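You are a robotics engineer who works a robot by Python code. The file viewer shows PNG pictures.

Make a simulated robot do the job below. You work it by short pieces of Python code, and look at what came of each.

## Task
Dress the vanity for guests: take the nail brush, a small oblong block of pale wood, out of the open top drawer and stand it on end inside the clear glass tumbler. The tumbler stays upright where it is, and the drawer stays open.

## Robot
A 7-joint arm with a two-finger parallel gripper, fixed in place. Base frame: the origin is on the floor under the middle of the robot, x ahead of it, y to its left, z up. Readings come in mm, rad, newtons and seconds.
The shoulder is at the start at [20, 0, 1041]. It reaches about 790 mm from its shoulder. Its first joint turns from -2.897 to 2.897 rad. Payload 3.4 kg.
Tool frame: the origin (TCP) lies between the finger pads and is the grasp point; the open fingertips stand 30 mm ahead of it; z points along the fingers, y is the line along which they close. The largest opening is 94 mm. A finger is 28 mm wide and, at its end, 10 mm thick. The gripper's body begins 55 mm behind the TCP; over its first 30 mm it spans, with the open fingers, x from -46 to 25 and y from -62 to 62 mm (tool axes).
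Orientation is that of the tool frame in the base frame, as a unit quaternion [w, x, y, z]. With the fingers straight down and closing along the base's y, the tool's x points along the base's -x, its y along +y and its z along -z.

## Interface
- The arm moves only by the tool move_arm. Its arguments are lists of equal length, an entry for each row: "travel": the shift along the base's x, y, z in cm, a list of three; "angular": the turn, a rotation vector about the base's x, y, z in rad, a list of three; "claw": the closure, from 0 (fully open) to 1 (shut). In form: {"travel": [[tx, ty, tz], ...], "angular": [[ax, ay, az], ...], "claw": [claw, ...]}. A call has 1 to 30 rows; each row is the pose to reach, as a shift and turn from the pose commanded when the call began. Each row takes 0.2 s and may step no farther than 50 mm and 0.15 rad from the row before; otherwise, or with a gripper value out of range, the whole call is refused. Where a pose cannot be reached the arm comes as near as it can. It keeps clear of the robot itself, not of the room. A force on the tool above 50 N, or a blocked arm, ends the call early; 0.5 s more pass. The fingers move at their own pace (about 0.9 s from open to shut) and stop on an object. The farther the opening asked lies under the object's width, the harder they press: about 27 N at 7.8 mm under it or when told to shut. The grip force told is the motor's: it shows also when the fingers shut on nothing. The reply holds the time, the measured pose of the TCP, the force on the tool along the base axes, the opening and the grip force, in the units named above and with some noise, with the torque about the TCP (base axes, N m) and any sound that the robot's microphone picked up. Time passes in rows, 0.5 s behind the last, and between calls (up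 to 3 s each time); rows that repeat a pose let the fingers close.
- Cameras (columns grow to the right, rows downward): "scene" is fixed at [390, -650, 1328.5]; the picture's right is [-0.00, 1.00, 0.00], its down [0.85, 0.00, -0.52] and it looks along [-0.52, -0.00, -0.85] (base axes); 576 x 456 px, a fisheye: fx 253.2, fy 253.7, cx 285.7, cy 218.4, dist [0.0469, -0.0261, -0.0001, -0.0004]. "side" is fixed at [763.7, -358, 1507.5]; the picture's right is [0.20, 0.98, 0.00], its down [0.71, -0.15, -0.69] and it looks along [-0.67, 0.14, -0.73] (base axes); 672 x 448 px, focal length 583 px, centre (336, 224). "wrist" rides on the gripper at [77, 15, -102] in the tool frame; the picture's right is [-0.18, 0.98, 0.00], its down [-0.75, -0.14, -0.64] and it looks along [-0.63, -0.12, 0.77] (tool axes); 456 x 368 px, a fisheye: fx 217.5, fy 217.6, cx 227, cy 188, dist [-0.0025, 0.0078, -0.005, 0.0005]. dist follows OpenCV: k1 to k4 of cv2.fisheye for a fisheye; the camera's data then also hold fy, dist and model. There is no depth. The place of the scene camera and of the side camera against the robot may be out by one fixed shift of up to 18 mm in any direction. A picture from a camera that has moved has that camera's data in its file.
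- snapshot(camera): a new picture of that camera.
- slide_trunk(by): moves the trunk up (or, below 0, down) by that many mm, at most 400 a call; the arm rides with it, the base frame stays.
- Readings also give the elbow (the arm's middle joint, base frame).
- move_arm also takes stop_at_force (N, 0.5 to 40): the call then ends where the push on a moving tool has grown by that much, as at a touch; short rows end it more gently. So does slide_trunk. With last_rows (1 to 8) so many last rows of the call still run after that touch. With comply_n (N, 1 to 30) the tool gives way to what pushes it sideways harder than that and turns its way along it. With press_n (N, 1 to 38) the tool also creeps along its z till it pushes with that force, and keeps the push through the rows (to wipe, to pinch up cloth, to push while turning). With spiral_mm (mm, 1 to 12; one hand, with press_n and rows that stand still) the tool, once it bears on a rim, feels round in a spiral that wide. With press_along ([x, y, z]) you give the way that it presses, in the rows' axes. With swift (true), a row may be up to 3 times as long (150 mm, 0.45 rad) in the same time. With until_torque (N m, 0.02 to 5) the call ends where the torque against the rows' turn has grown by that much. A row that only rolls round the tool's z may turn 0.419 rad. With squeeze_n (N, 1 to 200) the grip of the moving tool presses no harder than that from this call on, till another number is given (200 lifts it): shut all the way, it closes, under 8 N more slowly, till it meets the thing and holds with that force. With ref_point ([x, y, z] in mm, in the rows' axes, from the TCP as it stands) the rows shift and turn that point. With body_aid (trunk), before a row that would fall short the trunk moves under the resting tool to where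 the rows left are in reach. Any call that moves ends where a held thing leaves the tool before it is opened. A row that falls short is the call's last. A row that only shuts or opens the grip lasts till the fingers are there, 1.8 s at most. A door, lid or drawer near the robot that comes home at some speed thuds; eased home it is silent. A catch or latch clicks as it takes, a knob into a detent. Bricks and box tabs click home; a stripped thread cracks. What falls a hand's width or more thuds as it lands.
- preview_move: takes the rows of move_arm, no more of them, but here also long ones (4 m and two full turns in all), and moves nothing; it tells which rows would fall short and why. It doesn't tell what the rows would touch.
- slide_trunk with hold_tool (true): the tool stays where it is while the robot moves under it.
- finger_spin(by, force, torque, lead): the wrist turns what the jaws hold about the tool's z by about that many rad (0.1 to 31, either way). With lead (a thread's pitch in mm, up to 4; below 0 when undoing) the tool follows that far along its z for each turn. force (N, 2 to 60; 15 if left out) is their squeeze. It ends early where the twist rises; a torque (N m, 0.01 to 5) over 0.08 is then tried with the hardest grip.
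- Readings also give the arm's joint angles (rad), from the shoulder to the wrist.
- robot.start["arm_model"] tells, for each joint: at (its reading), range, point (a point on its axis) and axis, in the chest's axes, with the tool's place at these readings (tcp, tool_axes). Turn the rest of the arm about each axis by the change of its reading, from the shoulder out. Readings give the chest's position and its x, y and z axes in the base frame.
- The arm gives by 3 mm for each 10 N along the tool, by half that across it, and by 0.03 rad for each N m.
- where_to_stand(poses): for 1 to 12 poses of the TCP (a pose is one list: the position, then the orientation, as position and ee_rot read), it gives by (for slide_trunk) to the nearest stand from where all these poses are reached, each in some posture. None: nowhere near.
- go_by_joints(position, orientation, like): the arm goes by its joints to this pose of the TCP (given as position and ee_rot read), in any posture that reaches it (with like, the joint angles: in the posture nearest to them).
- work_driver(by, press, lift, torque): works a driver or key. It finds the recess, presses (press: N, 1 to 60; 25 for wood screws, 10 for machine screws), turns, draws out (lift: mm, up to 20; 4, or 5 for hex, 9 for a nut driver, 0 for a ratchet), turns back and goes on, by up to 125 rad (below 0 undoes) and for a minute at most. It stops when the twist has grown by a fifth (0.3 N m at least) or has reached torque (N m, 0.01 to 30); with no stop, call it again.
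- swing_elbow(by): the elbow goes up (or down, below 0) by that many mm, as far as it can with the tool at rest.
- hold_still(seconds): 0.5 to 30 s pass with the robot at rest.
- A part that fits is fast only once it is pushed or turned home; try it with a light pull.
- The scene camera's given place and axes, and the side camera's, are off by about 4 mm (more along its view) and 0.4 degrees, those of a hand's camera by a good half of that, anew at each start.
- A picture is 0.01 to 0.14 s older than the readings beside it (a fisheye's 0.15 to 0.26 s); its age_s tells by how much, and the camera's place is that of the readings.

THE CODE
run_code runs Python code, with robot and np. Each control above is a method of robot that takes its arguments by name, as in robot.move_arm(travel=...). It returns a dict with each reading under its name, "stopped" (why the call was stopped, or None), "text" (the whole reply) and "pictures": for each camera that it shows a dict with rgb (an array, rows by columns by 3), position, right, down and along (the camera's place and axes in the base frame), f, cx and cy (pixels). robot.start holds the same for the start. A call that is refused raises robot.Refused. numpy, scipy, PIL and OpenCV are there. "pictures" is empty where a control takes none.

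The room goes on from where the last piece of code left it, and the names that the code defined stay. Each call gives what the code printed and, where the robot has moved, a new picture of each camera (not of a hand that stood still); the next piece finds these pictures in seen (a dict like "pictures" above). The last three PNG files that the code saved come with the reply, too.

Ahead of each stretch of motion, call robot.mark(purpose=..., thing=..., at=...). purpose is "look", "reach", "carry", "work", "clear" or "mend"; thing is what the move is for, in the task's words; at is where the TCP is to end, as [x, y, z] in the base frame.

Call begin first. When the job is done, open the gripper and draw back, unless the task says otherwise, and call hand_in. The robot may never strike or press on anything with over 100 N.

Request:
begin()

```text
The code runs in /workdir/runs/start0.
t: 0.0
position: [182.0, -366.2, 1114.5]
ee_rot: [0.0, -0.002, 1.0, 0.0]
ft_force: [-0.4, 0.3, -0.6]
wrist_torque: [0.02, -0.01, 0.01]
finger_gap: 93.8
gripper_force: 0.0
joint angles: [1.126, 0.346, -0.082, 1.407, -0.155, 1.389, -1.051]
elbow: [80.0, -128.1, 1331.3]
trunk travel left (down, up): [-160.0, 226.0]
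chest position: [2.3, -0.8, 1040.4]
chest axes: [[1.0, 0.0004, -0.0006], [-0.0004, 1.0, 0.0005], [0.0006, -0.0005, 1.0]]
at 0 s; pictures: scene, wrist, side
```

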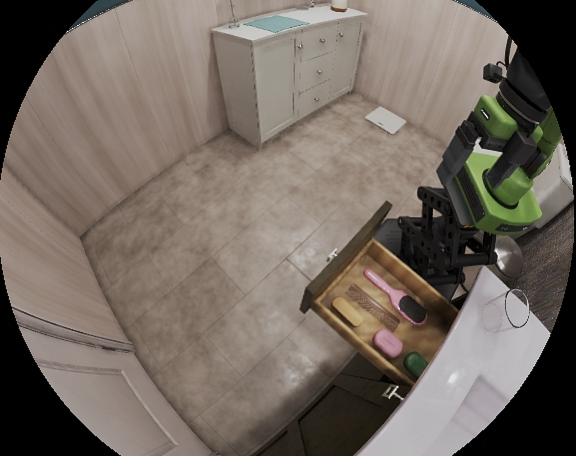

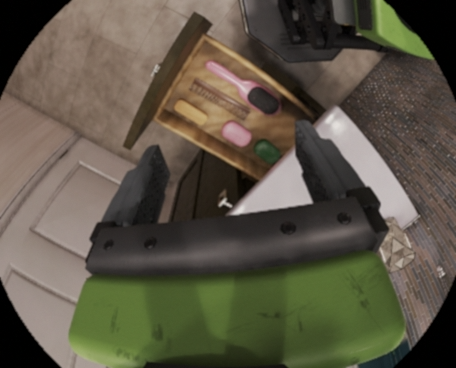

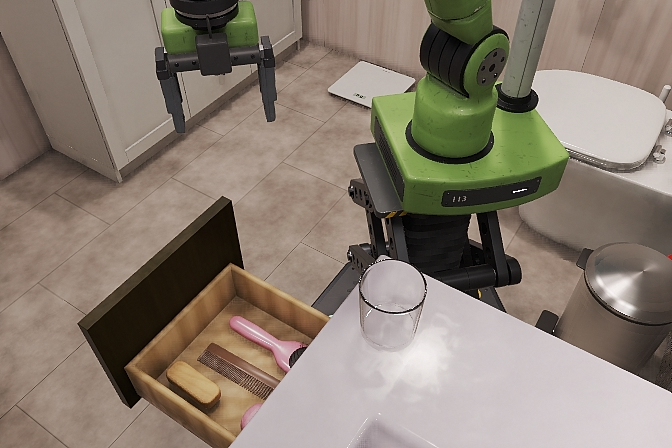

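```python
import cv2
from PIL import Image
S=robot.start
print(S.keys())
P=S['pictures']
for k,v in P.items():
    print(k,{a:(b if a!='rgb' else b.shape) for a,b in v.items()})
print(S['arm_model'])
def crop(pic,x0,y0,x1,y1,s,name):
    im=Image.fromarray(np.array(pic['rgb']).astype(np.uint8)).crop((x0,y0,x1,y1)).resize(((x1-x0)*s,(y1-y0)*s),Image.BICUBIC)
    im.save(name)
crop(P['scene'],290,190,560,420,4,'a.png')
crop(P['side'],70,230,330,448,4,'b.png')
crop(P['wrist'],120,0,360,200,4,'c.png')
```

```text
dict_keys(['stopped', 'text', 't', 'position', 'ee_rot', 'ft_force', 'wrist_torque', 'finger_gap', 'gripper_force', 'joint angles', 'elbow', 'trunk travel left (down, up)', 'chest position', 'chest axes', 'pictures', 'arm_model'])
scene {'position': array([ 390. , -650. , 1328.5]), 'right': array([-8.e-04,  1.e+00,  0.e+00]), 'down': array([ 8.545e-01,  7.000e-04, -5.195e-01]), 'along': array([-5.195e-01, -4.000e-04, -8.545e-01]), 'f': 253.2, 'cx': 285.7, 'cy': 218.4, 'fy': 253.7, 'dist': array([ 0.0469, -0.0261, -0.0001, -0.0004]), 'model': 'fisheye', 'age_s': 0.163, 'rgb': (456, 576, 3)}
wrist {'position': array([ 105.9, -352.7, 1216.6]), 'right': array([1.825e-01, 9.832e-01, 2.000e-04]), 'down': array([ 0.7544, -0.1402,  0.6413]), 'along': array([ 0.6306, -0.1169, -0.7673]), 'f': 217.5, 'cx': 227.0, 'cy': 188.0, 'fy': 217.6, 'dist': array([-0.0025,  0.0078, -0.005 ,  0.0005]), 'model': 'fisheye', 'age_s': 0.202, 'rgb': (368, 456, 3)}
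side {'position': array([ 763.7, -358. , 1507.5]), 'right': array([0.2026, 0.9793, 0.    ]), 'down': array([ 0.7102, -0.147 , -0.6885]), 'along': array([-0.6742,  0.1395, -0.7253]), 'f': 583.3, 'cx': 336.0, 'cy': 224.0, 'age_s': 0.094, 'rgb': (448, 672, 3)}
{'at': [1.12504, 0.34505, -0.08255, 1.40621, -0.15516, 1.38928, -1.05069], 'range': [[-2.86234, 2.86234], [-1.46608, 2.05949], [-2.56563, 2.56563], [0.03491, 2.56563], [-1.46608, 1.46608], [-2.00713, 2.00713], [-3.00197, 3.00197]], 'point': [[19.5, 0.4, -153.5], [19.4, 0.5, 0.8], [33.4, -29.0, 91.7], [77.5, -128.0, 292.2], [145.3, -303.9, 293.1], [180.4, -365.1, 280.2], [180.5, -365.2, 210.2]], 'axis': [[0.0006, -0.0005, -1.0], [0.9023, 0.4311, 0.0004], [0.1453, -0.3048, 0.9413], [0.9327, 0.3595, -0.0275], [-0.0892, 0.1562, -0.9837], [0.8675, 0.4974, 0.0003], [0.0005, -0.0003, -1.0]], 'slides': [False, False, False, False, False, False, False], 'tcp': [180.5, -365.2, 75.2], 'tool_axes': [[-1.0, -0.0005, -0.0005], [-0.0005, 1.0, -0.0003], [0.0005, -0.0003, -1.0]]}
at 0 s; pictures: a.png, b.png, c.png
```

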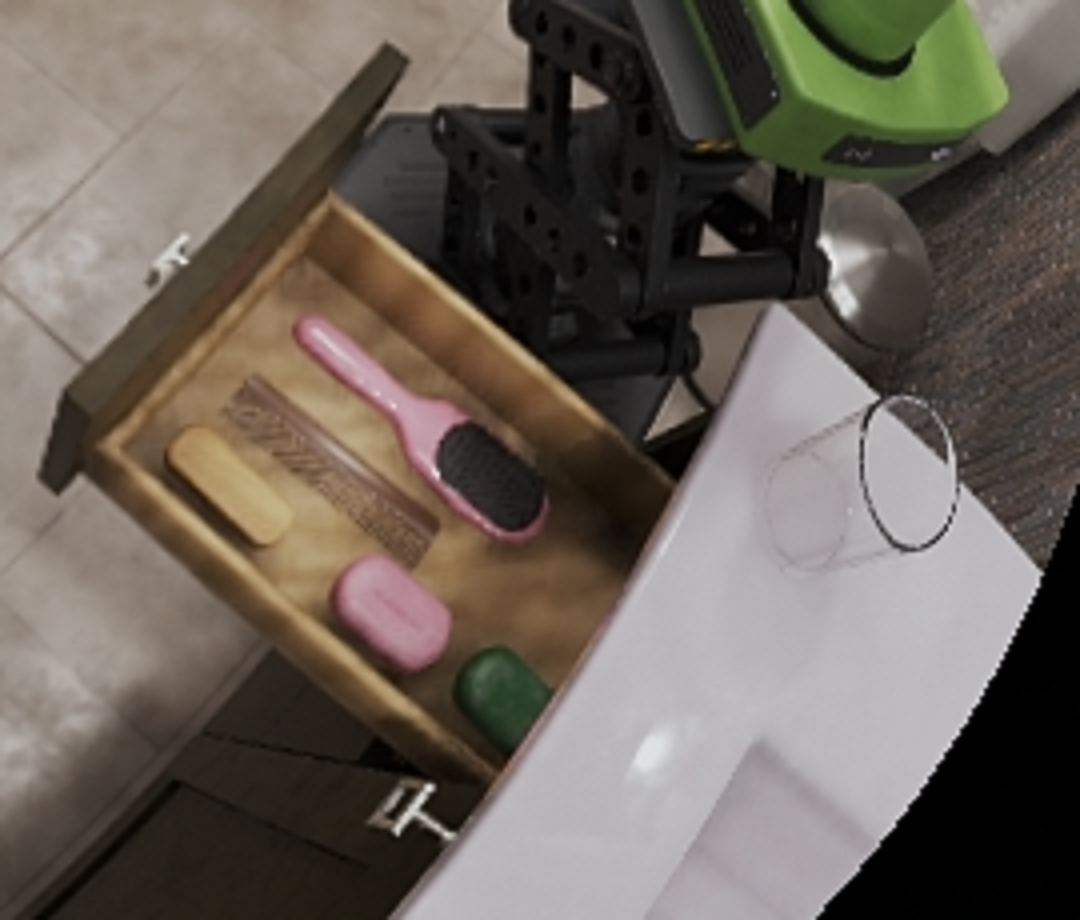

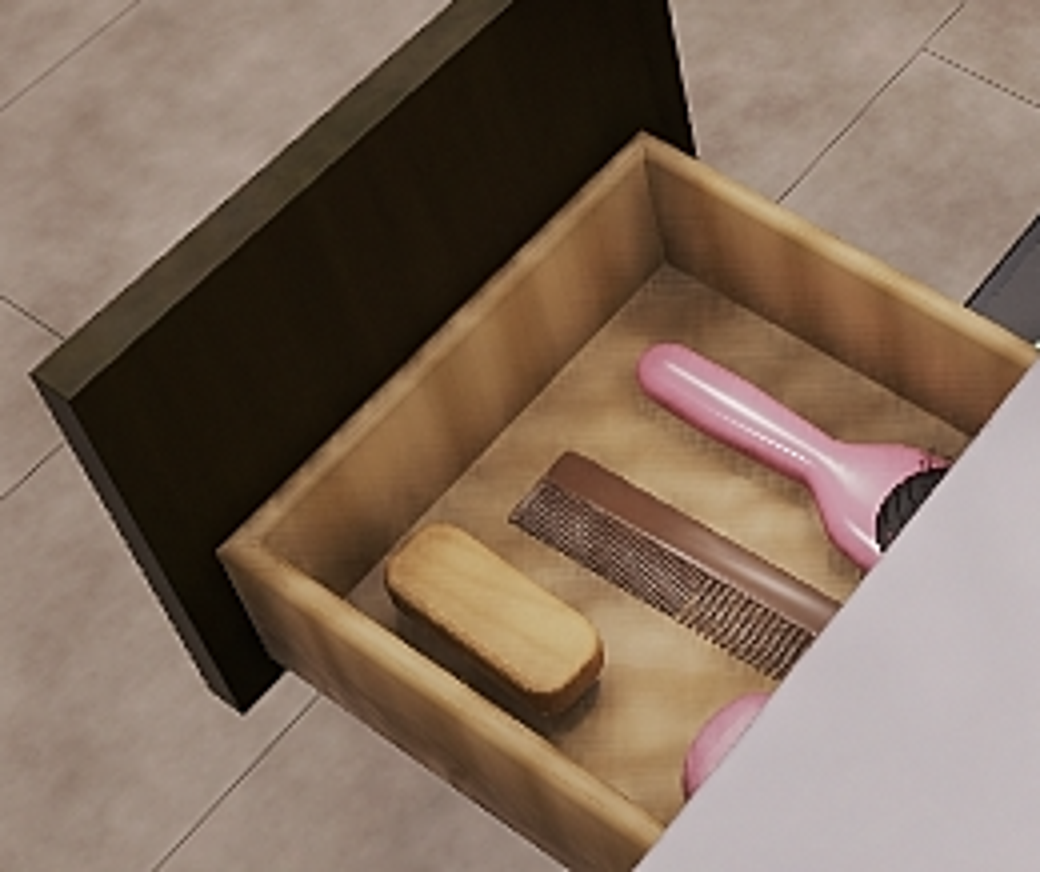

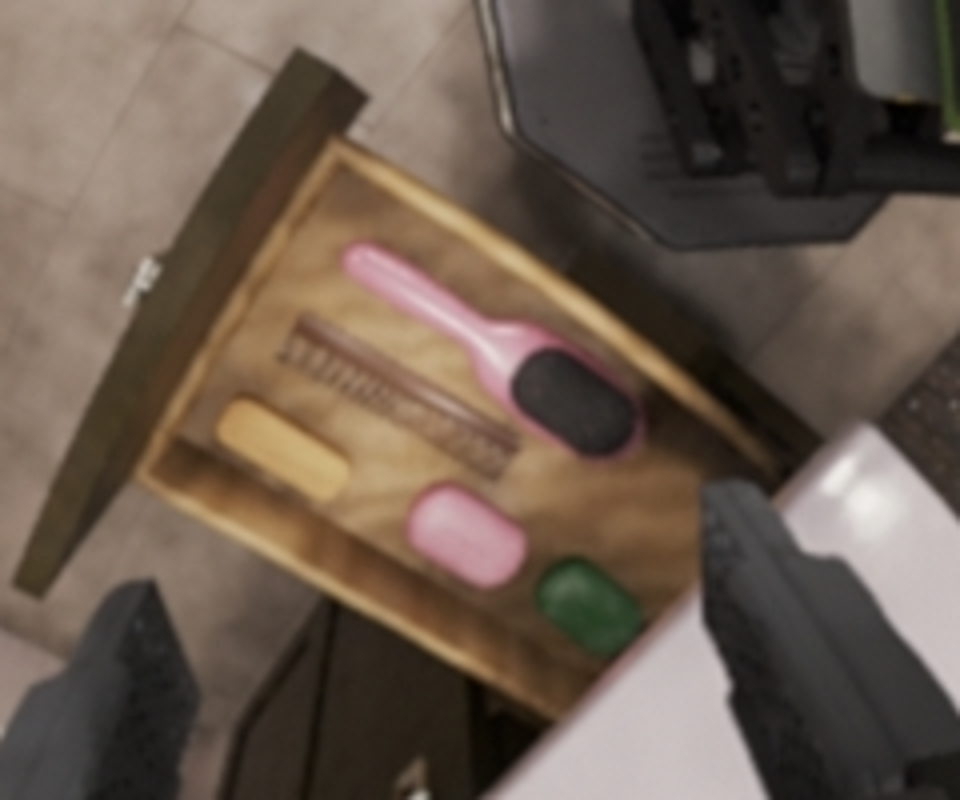

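```python
from scipy.spatial.transform import Rotation as R
def ray(p,u,v):
    x=(u-p['cx'])/p['f']; y=(v-p['cy'])/p.get('fy',p['f'])
    if p.get('model')=='fisheye':
        td=np.hypot(x,y); t=td; k=p['dist']
        for _ in range(30):
            t=td/(1+k[0]*t**2+k[1]*t**4+k[2]*t**6+k[3]*t**8)
        d=np.array([x/td*np.sin(t),y/td*np.sin(t),np.cos(t)])
    else:
        d=np.array([x,y,1.])
    w=d[0]*np.array(p['right'])+d[1]*np.array(p['down'])+d[2]*np.array(p['along'])
    return np.array(p['position'],float),w/np.linalg.norm(w)
def proj(p,X):
    d=np.array(X,float)-p['position']
    x,y,z=d@p['right'],d@p['down'],d@p['along']
    if p.get('model')=='fisheye':
        r=np.hypot(x,y); t=np.arctan2(r,z); k=p['dist']
        td=t*(1+k[0]*t**2+k[1]*t**4+k[2]*t**6+k[3]*t**8)
        return np.array([p['cx']+p['f']*td*x/r,p['cy']+p['fy']*td*y/r]).T
    return np.array([p['cx']+p['f']*x/z,p['cy']+p['f']*y/z]).T
def tri(rays):
    A=np.zeros((3,3));b=np.zeros(3)
    for o,d in rays:
        M=np.eye(3)-np.outer(d,d);A+=M;b+=M@o
    X=np.linalg.solve(A,b)
    return X,[round(float(np.linalg.norm(np.cross(X-o,d))),1) for o,d in rays]
def onz(p,u,v,z):
    o,d=ray(p,u,v); return o+d*(z-o[2])/d[2]
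ca=lambda x,y:(290+x/4-.5,190+y/4-.5)
cb=lambda x,y:(70+x/4-.5,230+y/4-.5)
cc=lambda x,y:(120+x/4-.5,0+y/4-.5)
pts={
'drw corner robot side':((332,192),(641,131),(337,136)),
'drw corner far':((88,448),(217,549),(135,479)),
'front top robot inner':((409,61),None,(369,98)),
'front top robot outer':((388,42),None,(298,47)),
'front top far outer':((64,392),(30,373),(12,581)),
'front top far inner':((80,409),(72,400),(41,598)),
'floor corner':((305,254),(667,262),None),
'comb corner a':((251,373),(570,450),(304,312)),
'comb corner b':((221,410),(508,519),(277,357)),
'hairbrush tip':((306,326),(655,362),(354,256)),
'brush center':((230,484),(495,606),(283,447)),
'counter corner':((775,302),None,(866,421)),
}
for n,(a,b,c) in pts.items():
    rs=[]
    if a: rs.append(ray(P['scene'],*ca(*a)))
    if b: rs.append(ray(P['side'],*cb(*b)))
    if c: rs.append(ray(P['wrist'],*cc(*c)))
    X,e=tri(rs); print(n,X.round(1),e)
    if len(rs)==3: print('      ',[tri([rs[i],rs[j]])[0].round(0) for i,j in ((0,1),(0,2),(1,2))])
crop(P['side'],330,235,460,370,7,'a.png')
crop(P['scene'],460,255,550,345,10,'b.png')
```

```text
drw corner robot side [  85.5 -405.2  720.3] [4.8, 2.5, 7.0]
       [array([  81., -408.,  716.]), array([  85., -404.,  717.]), array([  89., -403.,  725.])]
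drw corner far [ 257.  -580.4  714.1] [7.9, 3.0, 10.4]
       [array([ 250., -585.,  707.]), array([ 258., -580.,  708.]), array([ 260., -575.,  720.])]
front top robot inner [  70.1 -382.7  848. ] [15.0, 15.0]
front top robot outer [  47.6 -398.6  844.5] [5.9, 5.9]
front top far outer [ 255.8 -608.8  841.7] [3.6, 2.4, 5.7]
       [array([ 253., -611.,  840.]), array([ 256., -608.,  840.]), array([ 258., -607.,  843.])]
front top far inner [ 267.3 -597.6  840.1] [8.2, 0.6, 7.8]
       [array([ 258., -602.,  827.]), array([ 267., -598.,  840.]), array([ 271., -593.,  843.])]
floor corner [  93.4 -406.9  637.3] [0.8, 0.8]
comb corner a [ 191.6 -456.6  644.7] [6.7, 0.4, 6.6]
       [array([ 183., -458.,  632.]), array([ 192., -457.,  644.]), array([ 195., -453.,  650.])]
comb corner b [ 218.3 -482.2  643.8] [6.2, 1.7, 6.8]
       [array([ 212., -484.,  634.]), array([ 218., -481.,  645.]), array([ 222., -480.,  647.])]
hairbrush tip [ 161.2 -415.7  655.6] [5.9, 0.4, 6.1]
       [array([ 154., -417.,  645.]), array([ 161., -416.,  656.]), array([ 165., -413.,  660.])]
brush center [ 274.4 -486.4  671.1] [5.2, 0.1, 5.1]
       [array([ 269., -488.,  662.]), array([ 274., -486.,  671.]), array([ 277., -484.,  675.])]
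counter corner [ 237.5 -184.2  867.2] [3.0, 3.0]
at 0 s; pictures: a.png, b.png
```

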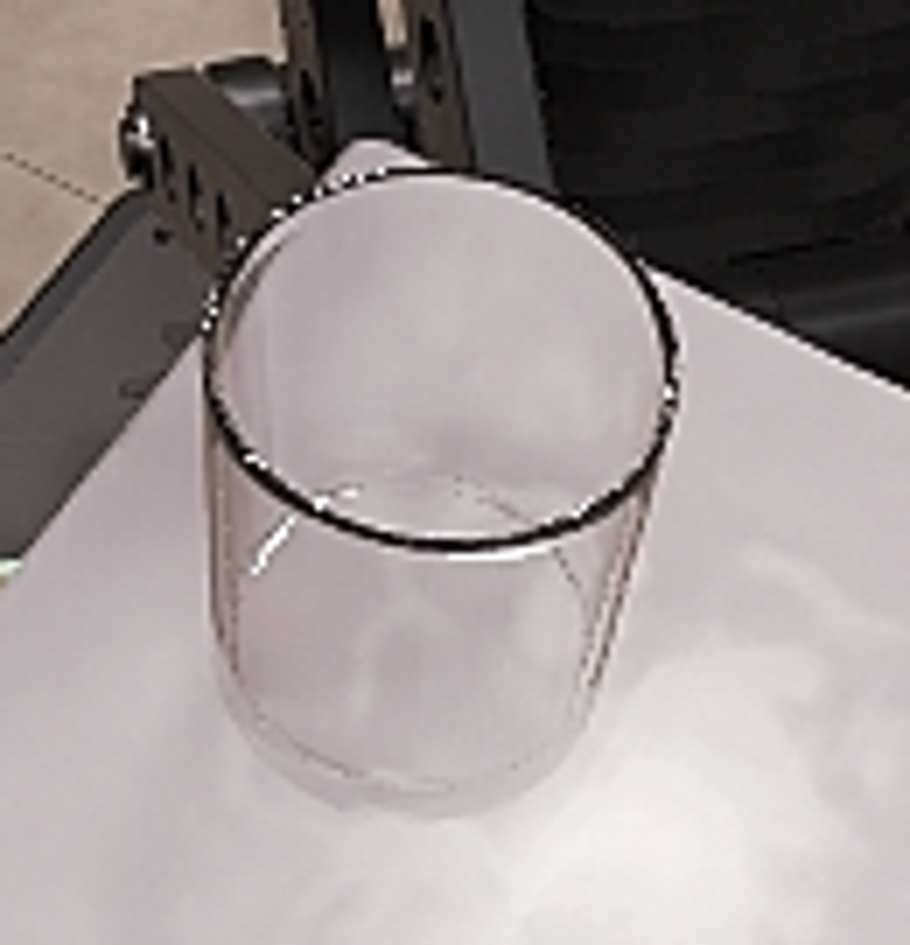

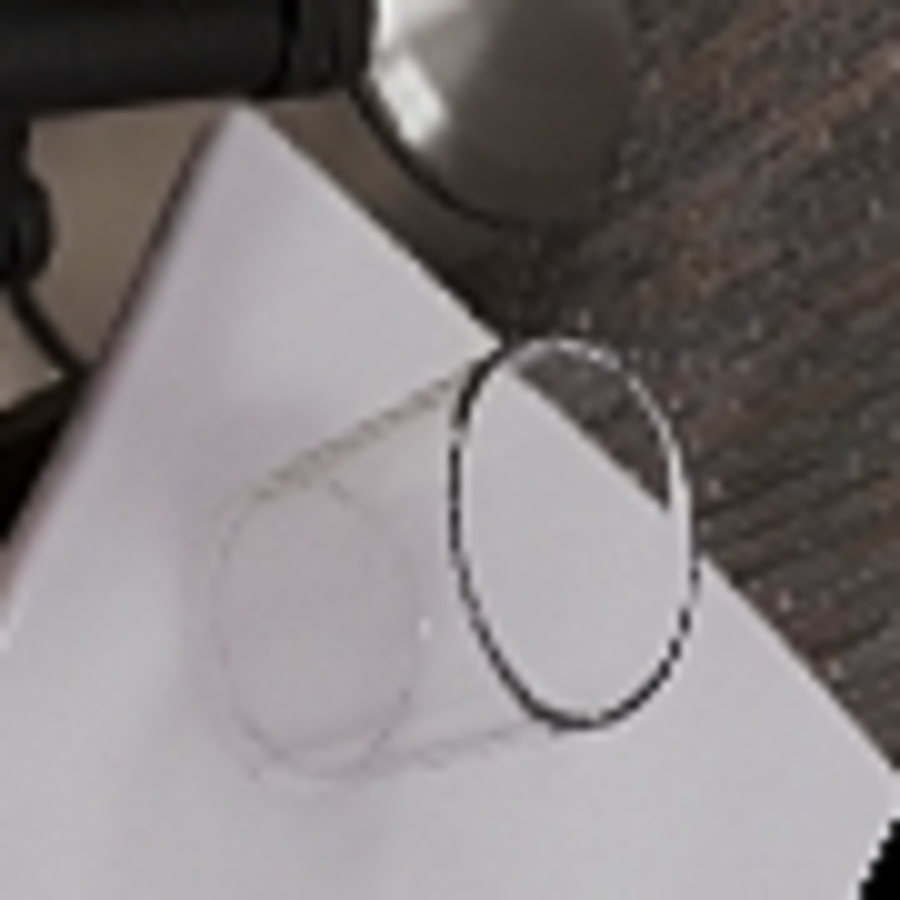

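```python
from scipy.optimize import least_squares
sa=lambda x,y:(330+x/7-.5,235+y/7-.5)
sb=lambda x,y:(460+x/10-.5,255+y/10-.5)
rim_side=[sa(*q) for q in [(440,173),(540,194),(620,250),(672,340),(660,450),(590,512),(460,547),(350,526),(270,480),(215,400),(212,320),(260,228),(340,186)]]
rim_scene=[sb(*q) for q in [(555,343),(620,368),(670,450),(693,560),(675,660),(590,724),(520,695),(470,600),(455,500),(470,395),(505,352)]]
bot_side=[sa(*q) for q in [(240,690),(280,745),(350,775),(440,790),(520,765),(575,720),(578,580),(520,515),(460,482)]]
bot_scene=[sb(*q) for q in [(215,600),(228,530),(270,490),(340,492),(395,545),(417,620),(405,700),(350,755),(290,748),(235,690)]]
def circfit(obs,x0):
    def f(x):
        r=[]
        for p,pp in obs:
            for u,v in pp:
                q=onz(p,u,v,x[2]); r.append(np.hypot(*(q[:2]-x[:2]))-x[3])
        return r
    s=least_squares(f,x0); return s.x.round(1),np.round(s.fun,1)
print(circfit([(P['side'],rim_side),(P['scene'],rim_scene)],[330,-200,960,40]))
print(circfit([(P['side'],bot_side),(P['scene'],bot_scene)],[330,-200,870,40]))
print(tri([ray(P['side'],*sa(360,138)),ray(P['scene'],*sb(235,98))]))
def Rq(q): return R.from_quat([q[1],q[2],q[3],q[0]])
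R0=Rq(S['ee_rot']);p0=np.array(S['position'])
def draw(pic,pts,x0,y0,x1,y1,s,name,lines=()):
    im=np.array(Image.fromarray(np.array(pic['rgb']).astype(np.uint8)).crop((x0,y0,x1,y1)).resize(((x1-x0)*s,(y1-y0)*s),Image.BICUBIC))
    tp=lambda X:tuple(int(round(a)) for a in (proj(pic,X)+.5-[x0,y0])*s)
    for X in pts: cv2.circle(im,tp(X),3,(255,0,0),-1)
    for L in lines:
        for a,b in zip(L[:-1],L[1:]): cv2.line(im,tp(a),tp(b),(0,255,255),1)
    Image.fromarray(im).save(name)
tips=[p0+R0.apply([x,y,30]) for x in(-14,14) for y in(-57,-47,47,57)]
draw(P['side'],tips,140,0,300,150,6,'a.png')
draw(P['wrist'],tips,60,90,400,290,3,'b.png')
draw(P['scene'],tips,420,40,576,260,5,'c.png')
```

```text
(array([ 362.3, -206.5,  956.1,   39.5]), array([ 0.3,  0.6, -0.1,  0. ,  0.9,  0.1,  0.1, -0.1,  0.4,  0.3, -0.3,
        0.8,  0.3, -1.2, -0.2, -1.3, -0.2,  0.5, -0.6,  0.1, -0.8, -1. ,
        0.8,  0.4]))
(array([ 360.5, -205. ,  870.8,   33.3]), array([ 2.1,  2.9,  1.1,  1.5,  0.9,  1.2, -0.4, -0.2,  1.1, -0.9,  0.6,
       -0.4, -1. ,  0.1,  0.4, -0.3, -2.4, -3.6, -2.4]))
(array([ 232.73750518, -180.78528515,  858.98726548]), [0.9, 0.9])
at 0 s; pictures: a.png, b.png, c.png
```

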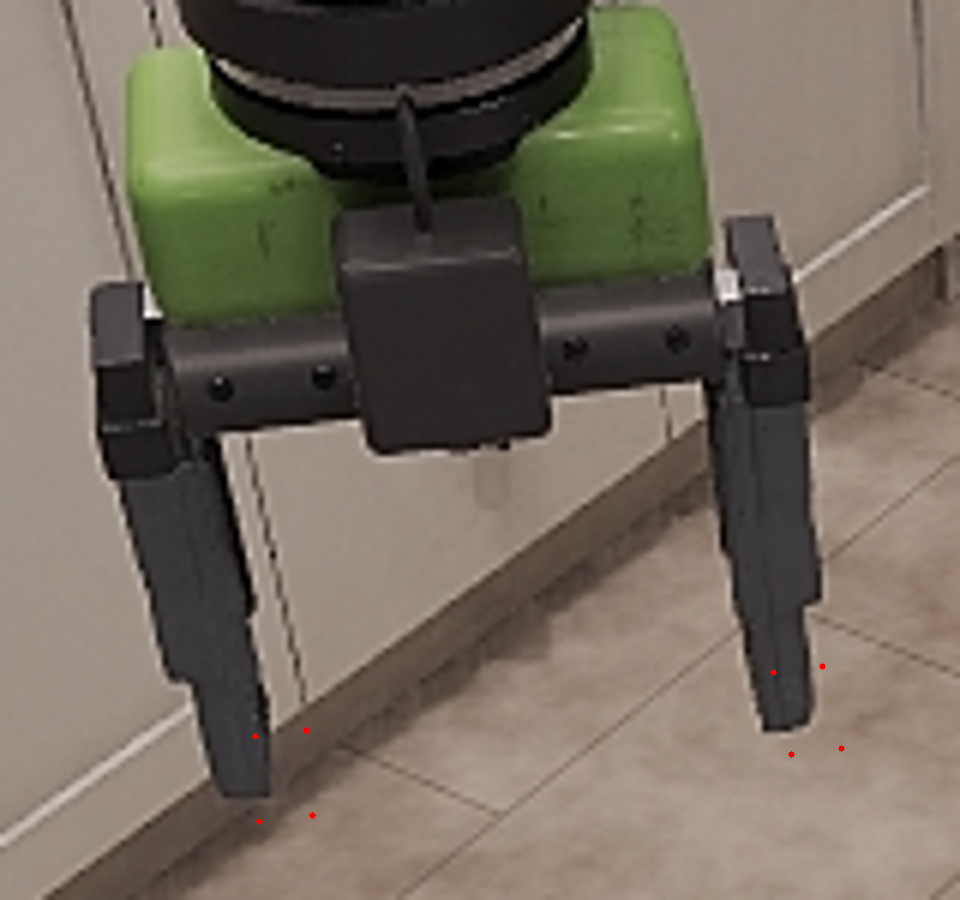

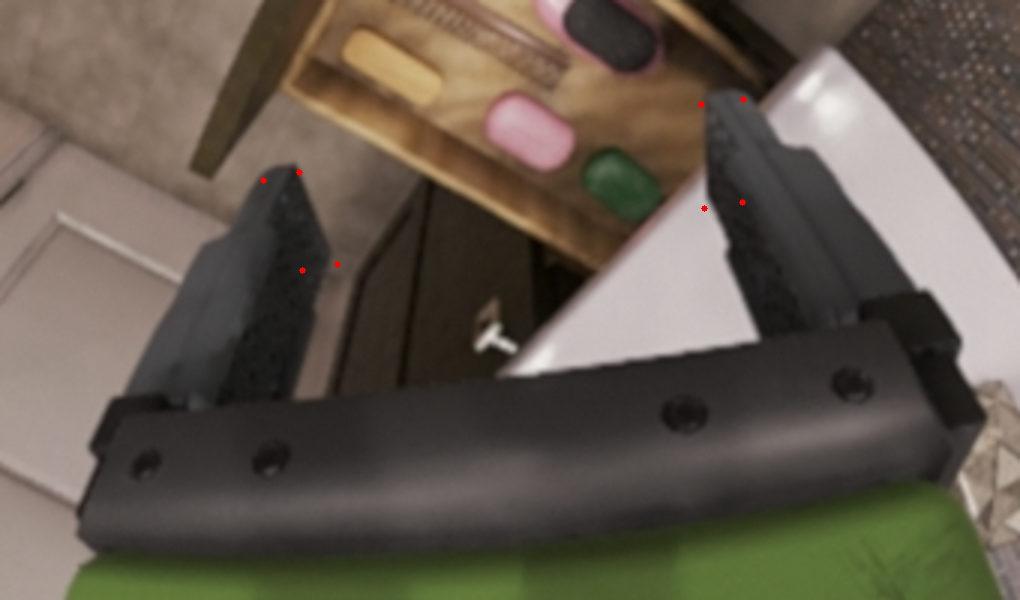

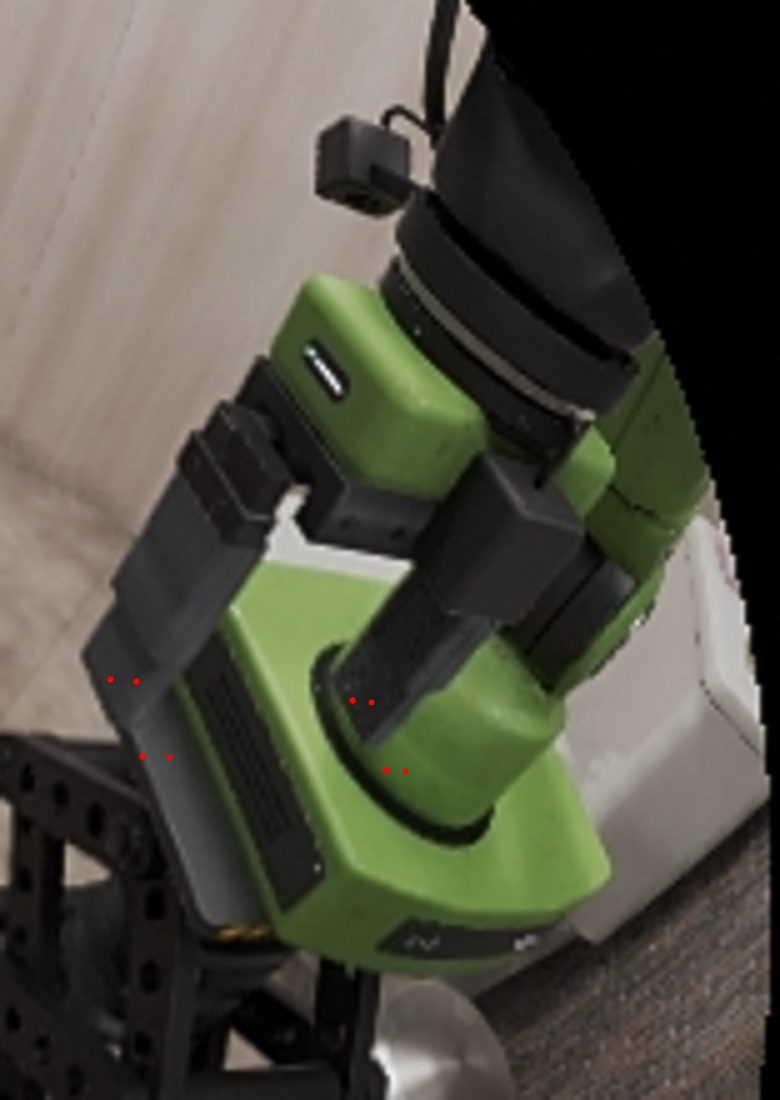

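```python
def avg(cam,n=6):
    ps=[robot.snapshot(camera=cam)['pictures'][cam] for _ in range(n)]
    q=dict(ps[-1]); q['rgb']=np.mean([np.array(p['rgb'],float) for p in ps],0)
    for k in('position','right','down','along'): q[k]=np.mean([p[k] for p in ps],0)
    return q
A0={c:avg(c) for c in('scene','side','wrist')}
crop(A0['side'],150,345,240,425,11,'a.png')
crop(A0['scene'],305,280,380,345,13,'b.png')
crop(A0['wrist'],148,85,223,145,13,'c.png')
```

```text
at 0 s; pictures: a.png, b.png, c.png
```

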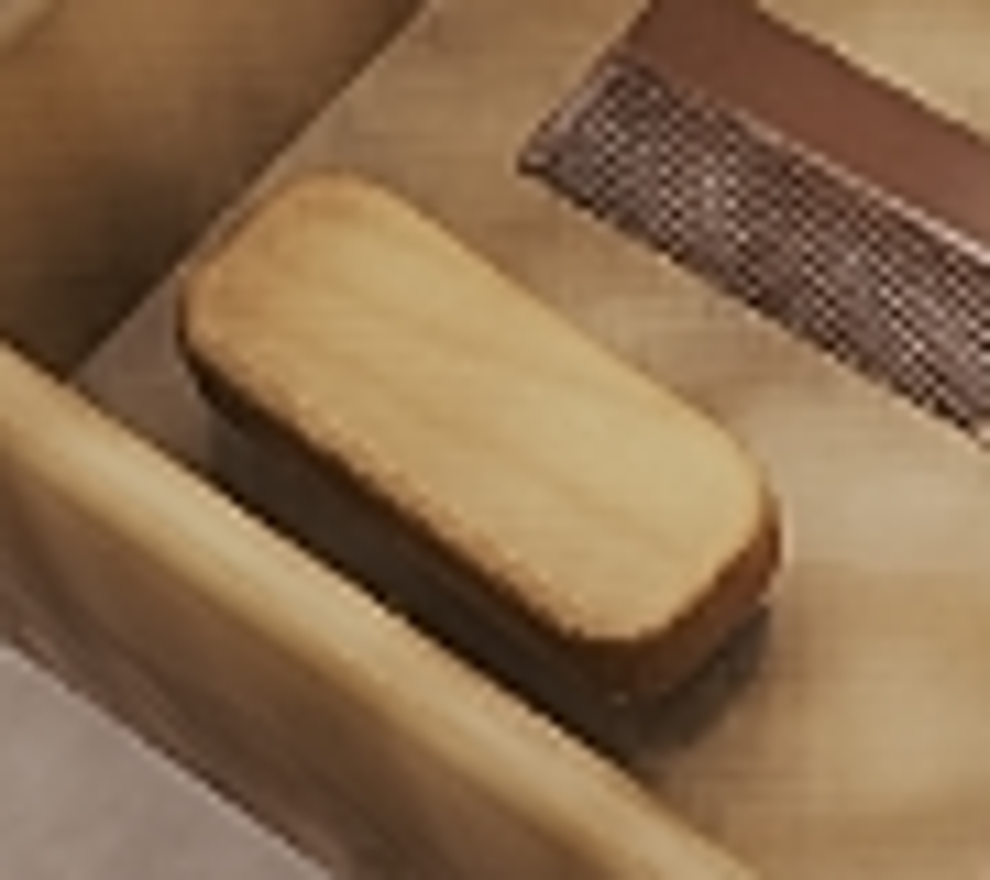

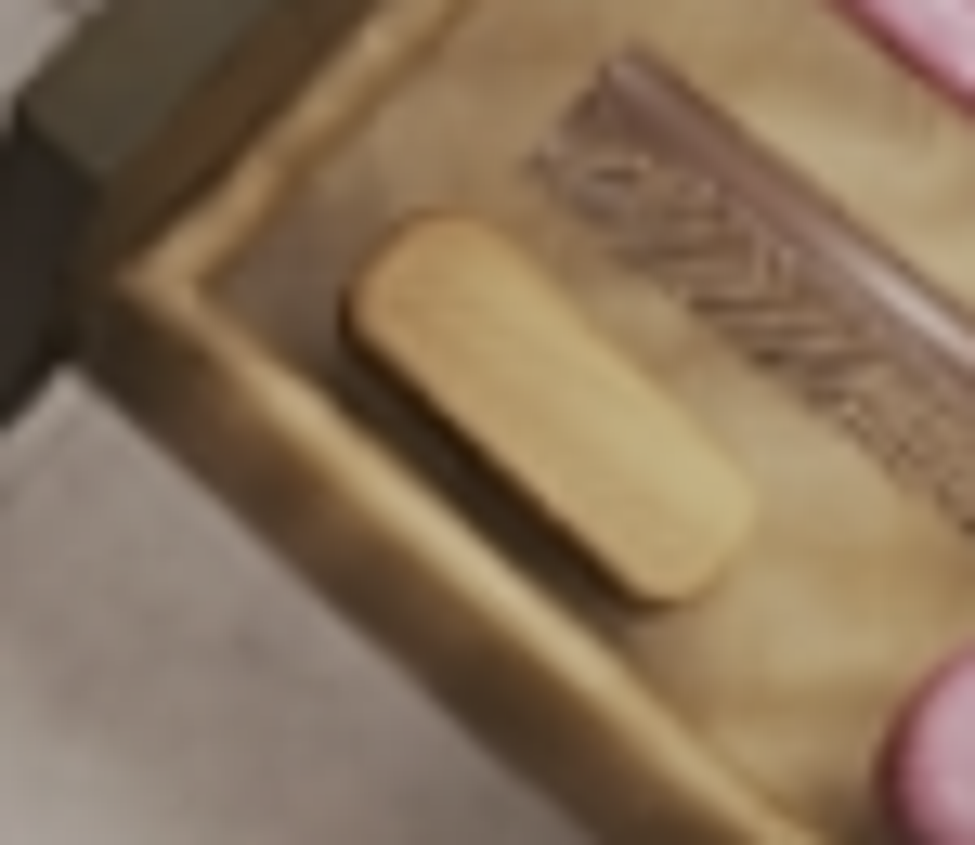

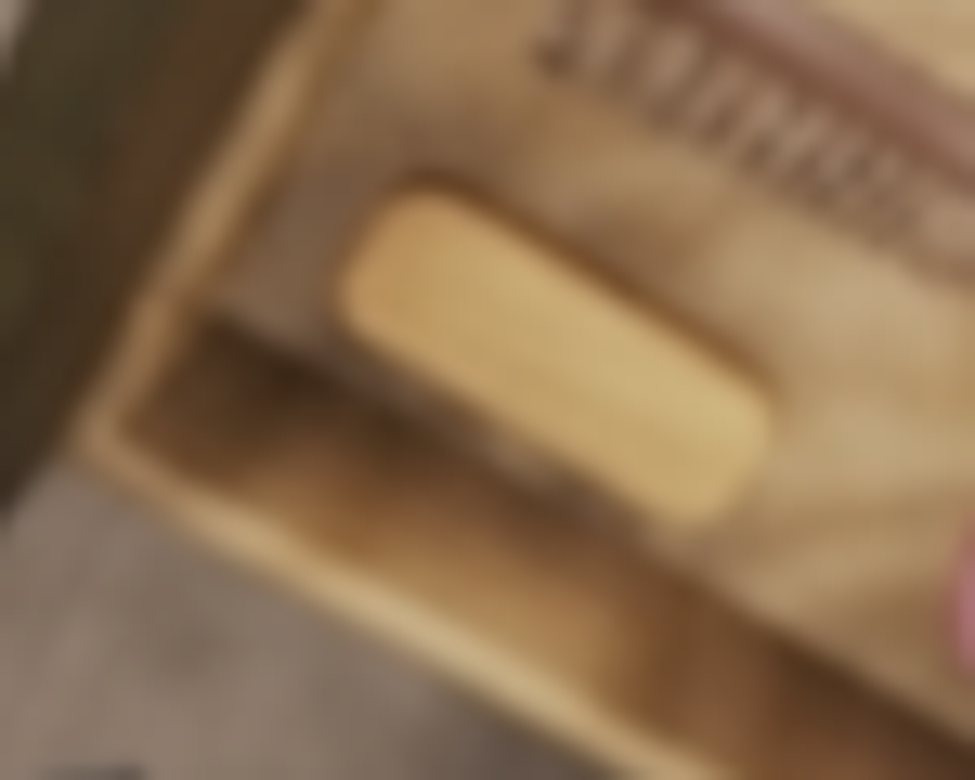

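```python
def cp(x0,y0,s): return lambda x,y:(x0+x/s-.5,y0+y/s-.5)
zs=cp(150,345,11); zc=cp(305,280,13); zw=cp(148,85,13)
fs=cp(140,0,6); fw=cp(60,90,3); fc=cp(420,40,5)
PIC={'scene':A0['scene'],'side':A0['side'],'w0':A0['wrist']}
OBS={
'dc_r':{'scene':ca(332,192),'side':cb(641,131),'w0':cc(337,136)},
'dc_f':{'scene':zc(112,283),'side':cb(217,549),'w0':zw(62,452)},
'dc_fi':{'scene':zc(197,287),'side':cb(262,545),'w0':zw(122,428)},
'ft_ro':{'scene':ca(388,42),'w0':cc(298,47)},
'ft_fo':{'scene':zc(18,103),'side':cb(30,373),'w0':cc(12,581)},
'ft_fi':{'scene':zc(100,182),'side':cb(72,400),'w0':cc(41,598)},
'fl':{'scene':ca(305,254),'side':cb(667,262)},
'comb_a':{'scene':zc(627,42),'side':cb(570,450),'w0':cc(304,312)},
'comb_b':{'scene':zc(525,162),'side':zs(517,167),'w0':zw(530,58)},
'hb':{'scene':ca(306,326),'side':cb(655,362),'w0':cc(354,256)},
'bc':{'scene':zc(552,406),'side':zs(476,410),'w0':zw(555,358)},
'cc':{'scene':sb(235,98),'side':sa(360,138),'w0':cc(866,421)},
'soap':{'scene':ca(394,610),'w0':cc(468,538)},
}
T0=lambda v:p0+R0.apply(v)
KN=[('side',fs(245,796),T0([-14,-51.5,30])),('side',fs(787,729),T0([-14,51.5,30])),
('scene',fc(83,657),T0([14,-56,30])),('scene',fc(120,735),T0([-14,-56,30])),('scene',fc(365,748),T0([-14,47,30])),
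('w0',fw(295,164),T0([14,-47,30])),('w0',fw(331,253),T0([-14,-47,30])),('w0',fw(706,95),T0([14,47,30])),('w0',fw(708,197),T0([-14,47,30]))]
def corr(name,x,p=None):
    p=dict(PIC[name] if p is None else p)
    M=np.array([p['right'],p['down'],p['along']]).T
    i={'sc':3,'si':9}.get(name[:2],15)
    p['position']=p['position']+M@x[i:i+3]+(x[:3] if i<15 else 0)
    M=M@R.from_rotvec(x[i+3:i+6]).as_matrix()
    p['right'],p['down'],p['along']=M.T
    return p
sig=np.array([8]*3+([2,2,4]+[.005]*3)*2+[1.3,1.3,2.3]+[.003]*3)
def BA():
    names=list(OBS)
    X0=np.concatenate([tri([ray(PIC[c],*uv) for c,uv in OBS[n].items()])[0] for n in names])
    def f(x):
        C={c:corr(c,x) for c in PIC}; r=[x[:21]/sig]
        for j,n in enumerate(names):
            for c,uv in OBS[n].items(): r.append((proj(C[c],x[21+3*j:24+3*j])-uv)/0.6)
        for c,uv,X in KN: r.append((proj(C[c],X)-uv)/(1.5 if c[0]=='w' else 0.9))
        return np.concatenate(r)
    s=least_squares(f,np.r_[np.zeros(21),X0],x_scale=np.r_[sig,np.ones(len(X0))*3],loss='soft_l1')
    cov=np.linalg.inv(s.jac.T@s.jac); sd=np.sqrt(np.diag(cov))
    print('shift',s.x[:3].round(1),'norm',(s.x[:21]/sig).round(1),'rms',np.sqrt(np.mean(s.fun[21:]**2)).round(2),'max',np.abs(s.fun[21:]).max().round(1))
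    W={n:s.x[21+3*j:24+3*j] for j,n in enumerate(names)}
    for j,n in enumerate(names): print(n,W[n].round(1),sd[21+3*j:24+3*j].round(1))
    return s.x[:21],W
xc,W=BA()
C={c:corr(c,xc) for c in PIC}
print(circfit([(C['side'],rim_side),(C['scene'],rim_scene)],[330,-200,960,40]))
print(circfit([(C['side'],bot_side),(C['scene'],bot_scene)],[330,-200,870,40]))
OUT={'side':[zs(*q) for q in [(325,173),(385,188),(470,250),(560,320),(650,380),(730,435),(763,490),(752,535),(710,585),(665,630),(610,642),(560,622),(460,540),(360,468),(260,402),(195,345),(185,295),(215,250),(270,198)]],
'scene':[zc(*q) for q in [(450,213),(505,238),(600,335),(720,448),(757,505),(725,560),(670,600),(625,585),(500,460),(400,370),(350,310),(375,260),(410,225)]],
'w0':[zw(*q) for q in [(425,188),(480,208),(600,285),(740,375),(772,425),(740,485),(690,528),(640,510),(520,432),(400,365),(340,295),(370,235)]]}
def rrfit(obs,x0):
    def f(x):
        r=[]
        for p,pp in obs:
            for u,v in pp:
                q=onz(p,u,v,x[2])[:2]-x[:2]; c,s=np.cos(x[3]),np.sin(x[3])
                a=np.abs([c*q[0]+s*q[1],-s*q[0]+c*q[1]])-[x[4]/2-x[6],x[5]/2-x[6]]
                r.append(np.linalg.norm(np.maximum(a,0))+min(max(a),0)-x[6])
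        return r
    s=least_squares(f,x0); return s.x,np.std(s.fun)
B,e=rrfit([(C[c],OUT[c]) for c in OUT],[277,-482,675,.75,92,38,10]); print(B.round(2),np.degrees(B[3]),e)
ee=W['dc_f']-W['dc_r']; ee[2]=0; ee/=np.linalg.norm(ee); dd=np.array([-ee[1],ee[0],0]); print(dd,np.degrees(np.arctan2(dd[1],dd[0])))
for n in W: print(n,((W[n]-B[:3])@dd).round(1),((W[n]-B[:3])@ee).round(1),W[n][2].round(1))
```

```text
shift [ 1.4  7.  -4. ] norm [ 0.2  0.9 -0.5  0.4  0.2 -0.6 -1.3  0.8  0.4 -0.2  0.   0.8 -0.2 -0.4
  0.4 -0.1  1.3  0.8  0.1  0.3 -0.2] rms 0.49 max 1.7
dc_r [  91.8 -400.8  722.2] [2.  1.7 4.6]
dc_f [ 261.5 -574.   720. ] [1.7 2.2 4.1]
dc_fi [ 261.6 -558.4  717.7] [1.7 2.  4.1]
ft_ro [  54.7 -394.8  847.1] [1.8 1.2 3.7]
ft_fo [ 260.3 -602.3  844. ] [1.5 2.2 2.9]
ft_fi [ 273.3 -589.   843.2] [1.5 2.1 2.8]
fl [ 108.1 -401.6  649.5] [3.5 1.6 6.7]
comb_a [ 197.5 -451.   648.4] [1.8 1.6 5.1]
comb_b [ 224.5 -477.7  646.4] [1.8 1.7 5.1]
hb [ 167.2 -411.1  658. ] [1.8 1.5 5. ]
bc [ 280.9 -481.5  674.8] [1.8 1.8 4.6]
cc [ 243.  -179.5  864.1] [1.3 1.9 2.6]
soap [ 371.9 -375.2  667.6] [2.5 1.9 5.7]
(array([ 369.7, -204.1,  960.1,   38.8]), array([ 0.3,  0.5, -0.1, -0.1,  0.8, -0.1, -0.1, -0.3,  0.1,  0.1, -0.4,
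        0.7,  0.3, -1.3, -0.4, -1.2,  0.1,  0.8, -0.4,  0.3, -0.6, -0.6,
        1.1,  0.5]))
(array([ 368.3, -203. ,  876.8,   32.7]), array([ 1.8,  2.4,  0.7,  1.1,  0.7,  1. , -0.3, -0.1,  1.3, -0.5,  0.7,
       -0.6, -1.4, -0.2,  0.4,  0. , -2. , -3.2, -2. ]))
[ 280.84 -481.56  677.44    0.75   93.03   34.63   11.2 ] 42.781804110681776 0.7484550426024394
[0.714188   0.69995393 0.        ] 44.423307890169916
dc_r -78.5 -190.0 722.2
dc_f -78.5 52.5 720.0
dc_fi -67.5 41.4 717.7
ft_ro -100.8 -220.2 847.1
ft_fo -99.2 71.9 844.0
ft_fi -80.6 71.5 843.2
fl -67.4 -178.0 649.5
comb_a -38.1 -80.2 648.4
comb_b -37.5 -42.2 646.4
hb -31.8 -129.9 658.0
bc 0.0 -0.0 674.8
cc 184.4 -242.3 864.1
soap 139.5 -12.2 667.6
at 0 s; pictures: none, as the robot has not moved
```

```python
AM=S['arm_model']; q0=np.array(AM['at']); RNG=np.array(AM['range'])
def fk(q,chest=np.array(S['chest position'])):
    Rm=np.eye(3); t=np.zeros(3); pts=[]
    for i in range(7):
        p=np.array(AM['point'][i]); a=np.array(AM['axis'][i]); pts.append(Rm@p+t+chest)
        Ri=R.from_rotvec(a*(q[i]-q0[i])).as_matrix()
        t=Rm@(p-Ri@p)+t; Rm=Rm@Ri
    return Rm@np.array(AM['tcp'])+t+chest, R.from_matrix(Rm@np.array(AM['tool_axes']).T), np.array(pts)
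def ik(p,Rt,qs,chest=np.array(S['chest position'])):
    def f(q):
        a,b,_=fk(q,chest); return np.r_[(a-p),(b*Rt.inv()).as_rotvec()*300,(q-qs)*2]
    s=least_squares(f,np.clip(qs,RNG[:,0]+.01,RNG[:,1]-.01),bounds=(RNG[:,0],RNG[:,1])); return s.x,np.linalg.norm(s.fun[:6])
Z=np.array([0,0,1.])
def toolR(yaw,pitch):
    # pitch: 0 = fingers down, >0 = fingers swung towards the yaw direction
    h=np.array([np.cos(yaw),np.sin(yaw),0]); z=h*np.sin(pitch)-Z*np.cos(pitch); y=np.cross(Z,h); x=np.cross(y,z)
    return R.from_matrix(np.array([x,y,z]).T)
def quat(Rt): q=Rt.as_quat(); return [q[3],q[0],q[1],q[2]]
al=np.radians(22); hb=np.array([np.cos(B[3]),np.sin(B[3]),0])
Rg=toolR(B[3],-al)
corner=B[:3]+hb*(46.5-20); corner[2]=676-13.5
pg=corner-Rg.apply([14,0,30]); print('grasp',pg.round(1))
qg,e=ik(pg,Rg,q0); print(qg.round(2),round(e,1),fk(qg)[2][3:].round(0))
for yaw in(0,15,30,43,60,80,-20,-40):
    Rp=toolR(np.radians(yaw),np.pi/2-al); h=np.array([np.cos(np.radians(yaw)),np.sin(np.radians(yaw)),0])
    for dz in (110,0):
        pp=np.array([369,-204,950+dz])+5*h-Rp.apply([14,0,30])
        q,e=ik(pp,Rp,qg); print(yaw,dz,pp.round(0),q.round(2),round(e,1),fk(q)[2][[3,5]].round(0).tolist())
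# finger step
for uv in [(820,600),(808,403),(800,603)]:
    o,d=ray(C['side'],*fs(*uv)); X=o+d*((p0[0]+14)-o[0])/d[0]; print(R0.inv().apply(X-p0).round(1))
```

```text
grasp [ 318.1 -447.1  685.1]
[ 0.69  1.52 -0.42  0.87 -0.06  0.8  -1.43] 0.0 [[ 263. -216. 1026.]
 [ 349. -350.  924.]
 [ 374. -395.  875.]
 [ 355. -413.  810.]]
0 110 [ 351. -204. 1084.] [ 0.94  0.27 -0.37  2.45 -1.19 -0.11 -1.04] 0.0 [[80.0, -101.0, 1343.0], [161.0, -204.0, 1161.0]]
0 0 [ 351. -204.  974.] [ 1.46  0.72  0.32  2.57 -0.99 -0.4  -1.54] 0.3 [[60.0, -235.0, 1261.0], [162.0, -204.0, 1051.0]]
15 110 [ 352. -209. 1084.] [ 1.11  0.4  -0.23  2.23 -1.32  0.16 -1.07] 0.0 [[83.0, -143.0, 1325.0], [168.0, -258.0, 1161.0]]
15 0 [ 352. -209.  974.] [ 1.25  0.72 -0.04  2.35 -1.21  0.   -1.49] 0.1 [[96.0, -227.0, 1260.0], [168.0, -258.0, 1051.0]]
30 110 [ 354. -213. 1084.] [ 1.25  0.54 -0.03  1.95 -1.4   0.4  -1.01] 0.0 [[81.0, -187.0, 1299.0], [189.0, -308.0, 1161.0]]
30 0 [ 354. -213.  974.] [ 1.3   0.8   0.05  2.07 -1.21  0.31 -1.39] 0.0 [[92.0, -244.0, 1242.0], [189.0, -308.0, 1051.0]]
43 110 [ 356. -216. 1084.] [ 1.37  0.7   0.24  1.68 -1.42  0.63 -0.89] 0.0 [[76.0, -228.0, 1265.0], [217.0, -346.0, 1161.0]]
43 0 [ 356. -216.  974.] [ 1.34  0.9   0.18  1.82 -1.21  0.57 -1.29] 0.0 [[90.0, -264.0, 1216.0], [217.0, -346.0, 1051.0]]
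60 110 [ 360. -219. 1084.] [ 1.59  1.07  1.06  1.43 -0.88  1.21 -0.96] 0.0 [[45.0, -291.0, 1182.0], [265.0, -384.0, 1161.0]]
60 0 [ 360. -219.  974.] [ 1.43  1.11  0.58  1.49 -1.09  1.01 -1.18] 0.0 [[81.0, -296.0, 1158.0], [265.0, -384.0, 1051.0]]
80 110 [ 366. -221. 1084.] [ 1.43  1.24  1.4   1.12 -0.15  1.71 -1.48] 0.0 [[99.0, -299.0, 1140.0], [333.0, -408.0, 1161.0]]
80 0 [ 366. -221.  974.] [ 1.41  1.34  1.09  1.21 -0.41  1.58 -1.54] 0.0 [[103.0, -308.0, 1099.0], [333.0, -408.0, 1051.0]]
-20 110 [ 352. -198. 1084.] [ 1.45  0.07  0.58  2.57 -0.55 -0.52 -0.55] 5.9 [[46.0, -48.0, 1361.0], [178.0, -136.0, 1165.0]]
-20 0 [ 352. -198.  974.] [ 1.58  0.79  1.06  2.57 -0.01 -0.91 -0.74] 34.1 [[49.0, -241.0, 1256.0], [198.0, -161.0, 1059.0]]
-40 110 [ 356. -193. 1084.] [-1.07  0.35 -1.66  2.57 -0.05 -0.56  0.34] 4.2 [[103.0, 78.0, 1344.0], [214.0, -72.0, 1164.0]]
-40 0 [ 356. -193.  974.] [-0.49  0.76 -1.04  2.57 -0.   -0.92  0.69] 35.2 [[243.0, 84.0, 1262.0], [246.0, -79.0, 1060.0]]
[-14.2  61.2   1.1]
[-14.2  62.3 -41.4]
[-14.2  57.4   1.3]
at 0 s; pictures: none, as the robot has not moved
```

```python
from scipy.spatial.transform import Slerp
TUM=np.array([369,-204,960.])
def rows(ps,Rs,cl,pc,Rc):
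    return dict(travel=[((p-pc)/10).tolist() for p in ps],angular=[(r*Rc.inv()).as_rotvec().tolist() for r in Rs],claw=[float(c) for c in cl])
def segd(a,b,X):
    t=np.clip((X-a)@(b-a)/((b-a)@(b-a)),0,1); return np.linalg.norm(a+t*(b-a)-X)
ring=[TUM+40*np.array([np.cos(a),np.sin(a),0])-Z*h for a in np.linspace(0,6.28,24) for h in(0,40,80)]
edge=[W['cc']+ee*s for s in np.linspace(0,500,51)]
def clear(q):
    p,Rt,J=fk(q)
    return [round(min(segd(J[i],J[j],X) for X in G)) for G in(ring,edge) for i,j in((1,3),(3,5),(5,6))]
def sim(ps,Rs,q,every=3):
    for i,(p,r) in enumerate(zip(ps,Rs)):
        q,e=ik(p,r,q)
        if i%every==every-1 or i==len(ps)-1: print(i,p.round(0),q.round(2),round(e,1),fk(q)[2][3].round(0),clear(q))
    return q
sm=lambda t:t*t*(3-2*t)
def bez(Pts,t):
    Pts=[np.array(p,float) for p in Pts]
    while len(Pts)>1: Pts=[a*(1-t)+b*t for a,b in zip(Pts[:-1],Pts[1:])]
    return Pts[0]
pre=pg+Z*90-hb*5
N=16; ts=[sm((i+1)/N) for i in range(N)]
sl=Slerp([0,1],R.concatenate([R0,Rg]))
ps=[bez([p0,(p0+pre)/2+Z*90,pre+Z*110-hb*20,pre],t) for t in ts]; Rs=[sl(t) for t in ts]
ps2=[pre+(pg-pre)*t for t in(.33,.66,1)]
r=robot.preview_move(**rows(ps+ps2,Rs+[Rg]*3,[.5]*(N+3),p0,R0)); print(r)
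sim(ps+ps2,Rs+[Rg]*3,q0)
for q3 in(0,.3,.6):
    q,e=ik(pg,Rg,np.array([.85+q3*.4,1.55,q3,.87,-q3,.9,-1.4])); print(q.round(2),fk(q)[2][3].round(0),clear(q))
```

```text
{'stopped': None, 'text': 'every row is in reach', 'every row is in reach': '', 'pictures': {}}
2 [ 200. -378. 1091.] [ 1.02  0.42 -0.17  1.4  -0.13  1.33 -1.12] 0.0 [ 101. -141. 1322.] [362, 386, 332, 335, 460, 397]
5 [ 240. -408. 1021.] [ 0.87  0.62 -0.28  1.34 -0.1   1.2  -1.25] 0.0 [ 151. -169. 1285.] [335, 317, 270, 332, 386, 326]
8 [ 280. -438.  922.] [ 0.77  0.9  -0.36  1.23 -0.09  1.04 -1.37] 0.0 [ 207. -199. 1217.] [276, 228, 208, 305, 279, 226]
11 [ 305. -452.  829.] [ 0.71  1.15 -0.41  1.11 -0.07  0.92 -1.45] 0.0 [ 245. -210. 1145.] [203, 149, 177, 260, 179, 139]
14 [ 314. -451.  779.] [ 0.66  1.27 -0.44  1.07 -0.06  0.84 -1.5 ] 0.0 [ 262. -207. 1106.] [161, 106, 156, 230, 123, 98]
17 [ 317. -448.  716.] [ 0.68  1.43 -0.42  0.96 -0.04  0.8  -1.46] 0.0 [ 265. -214. 1055.] [115, 72, 153, 189, 72, 70]
18 [ 318. -447.  685.] [ 0.69  1.52 -0.4   0.87 -0.03  0.8  -1.45] 0.0 [ 262. -216. 1026.] [94, 62, 151, 162, 58, 58]
[ 0.71  1.51 -0.31  0.87  0.11  0.8  -1.55] [ 260. -218. 1027.] [96, 64, 151, 163, 58, 58]
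[ 0.7   1.52 -0.33  0.87  0.07  0.8  -1.53] [ 261. -218. 1027.] [96, 64, 151, 163, 58, 58]
[ 0.7   1.52 -0.36  0.87  0.04  0.8  -1.5 ] [ 261. -217. 1027.] [95, 63, 151, 163, 58, 58]
at 0 s; pictures: scene, wrist, side
```

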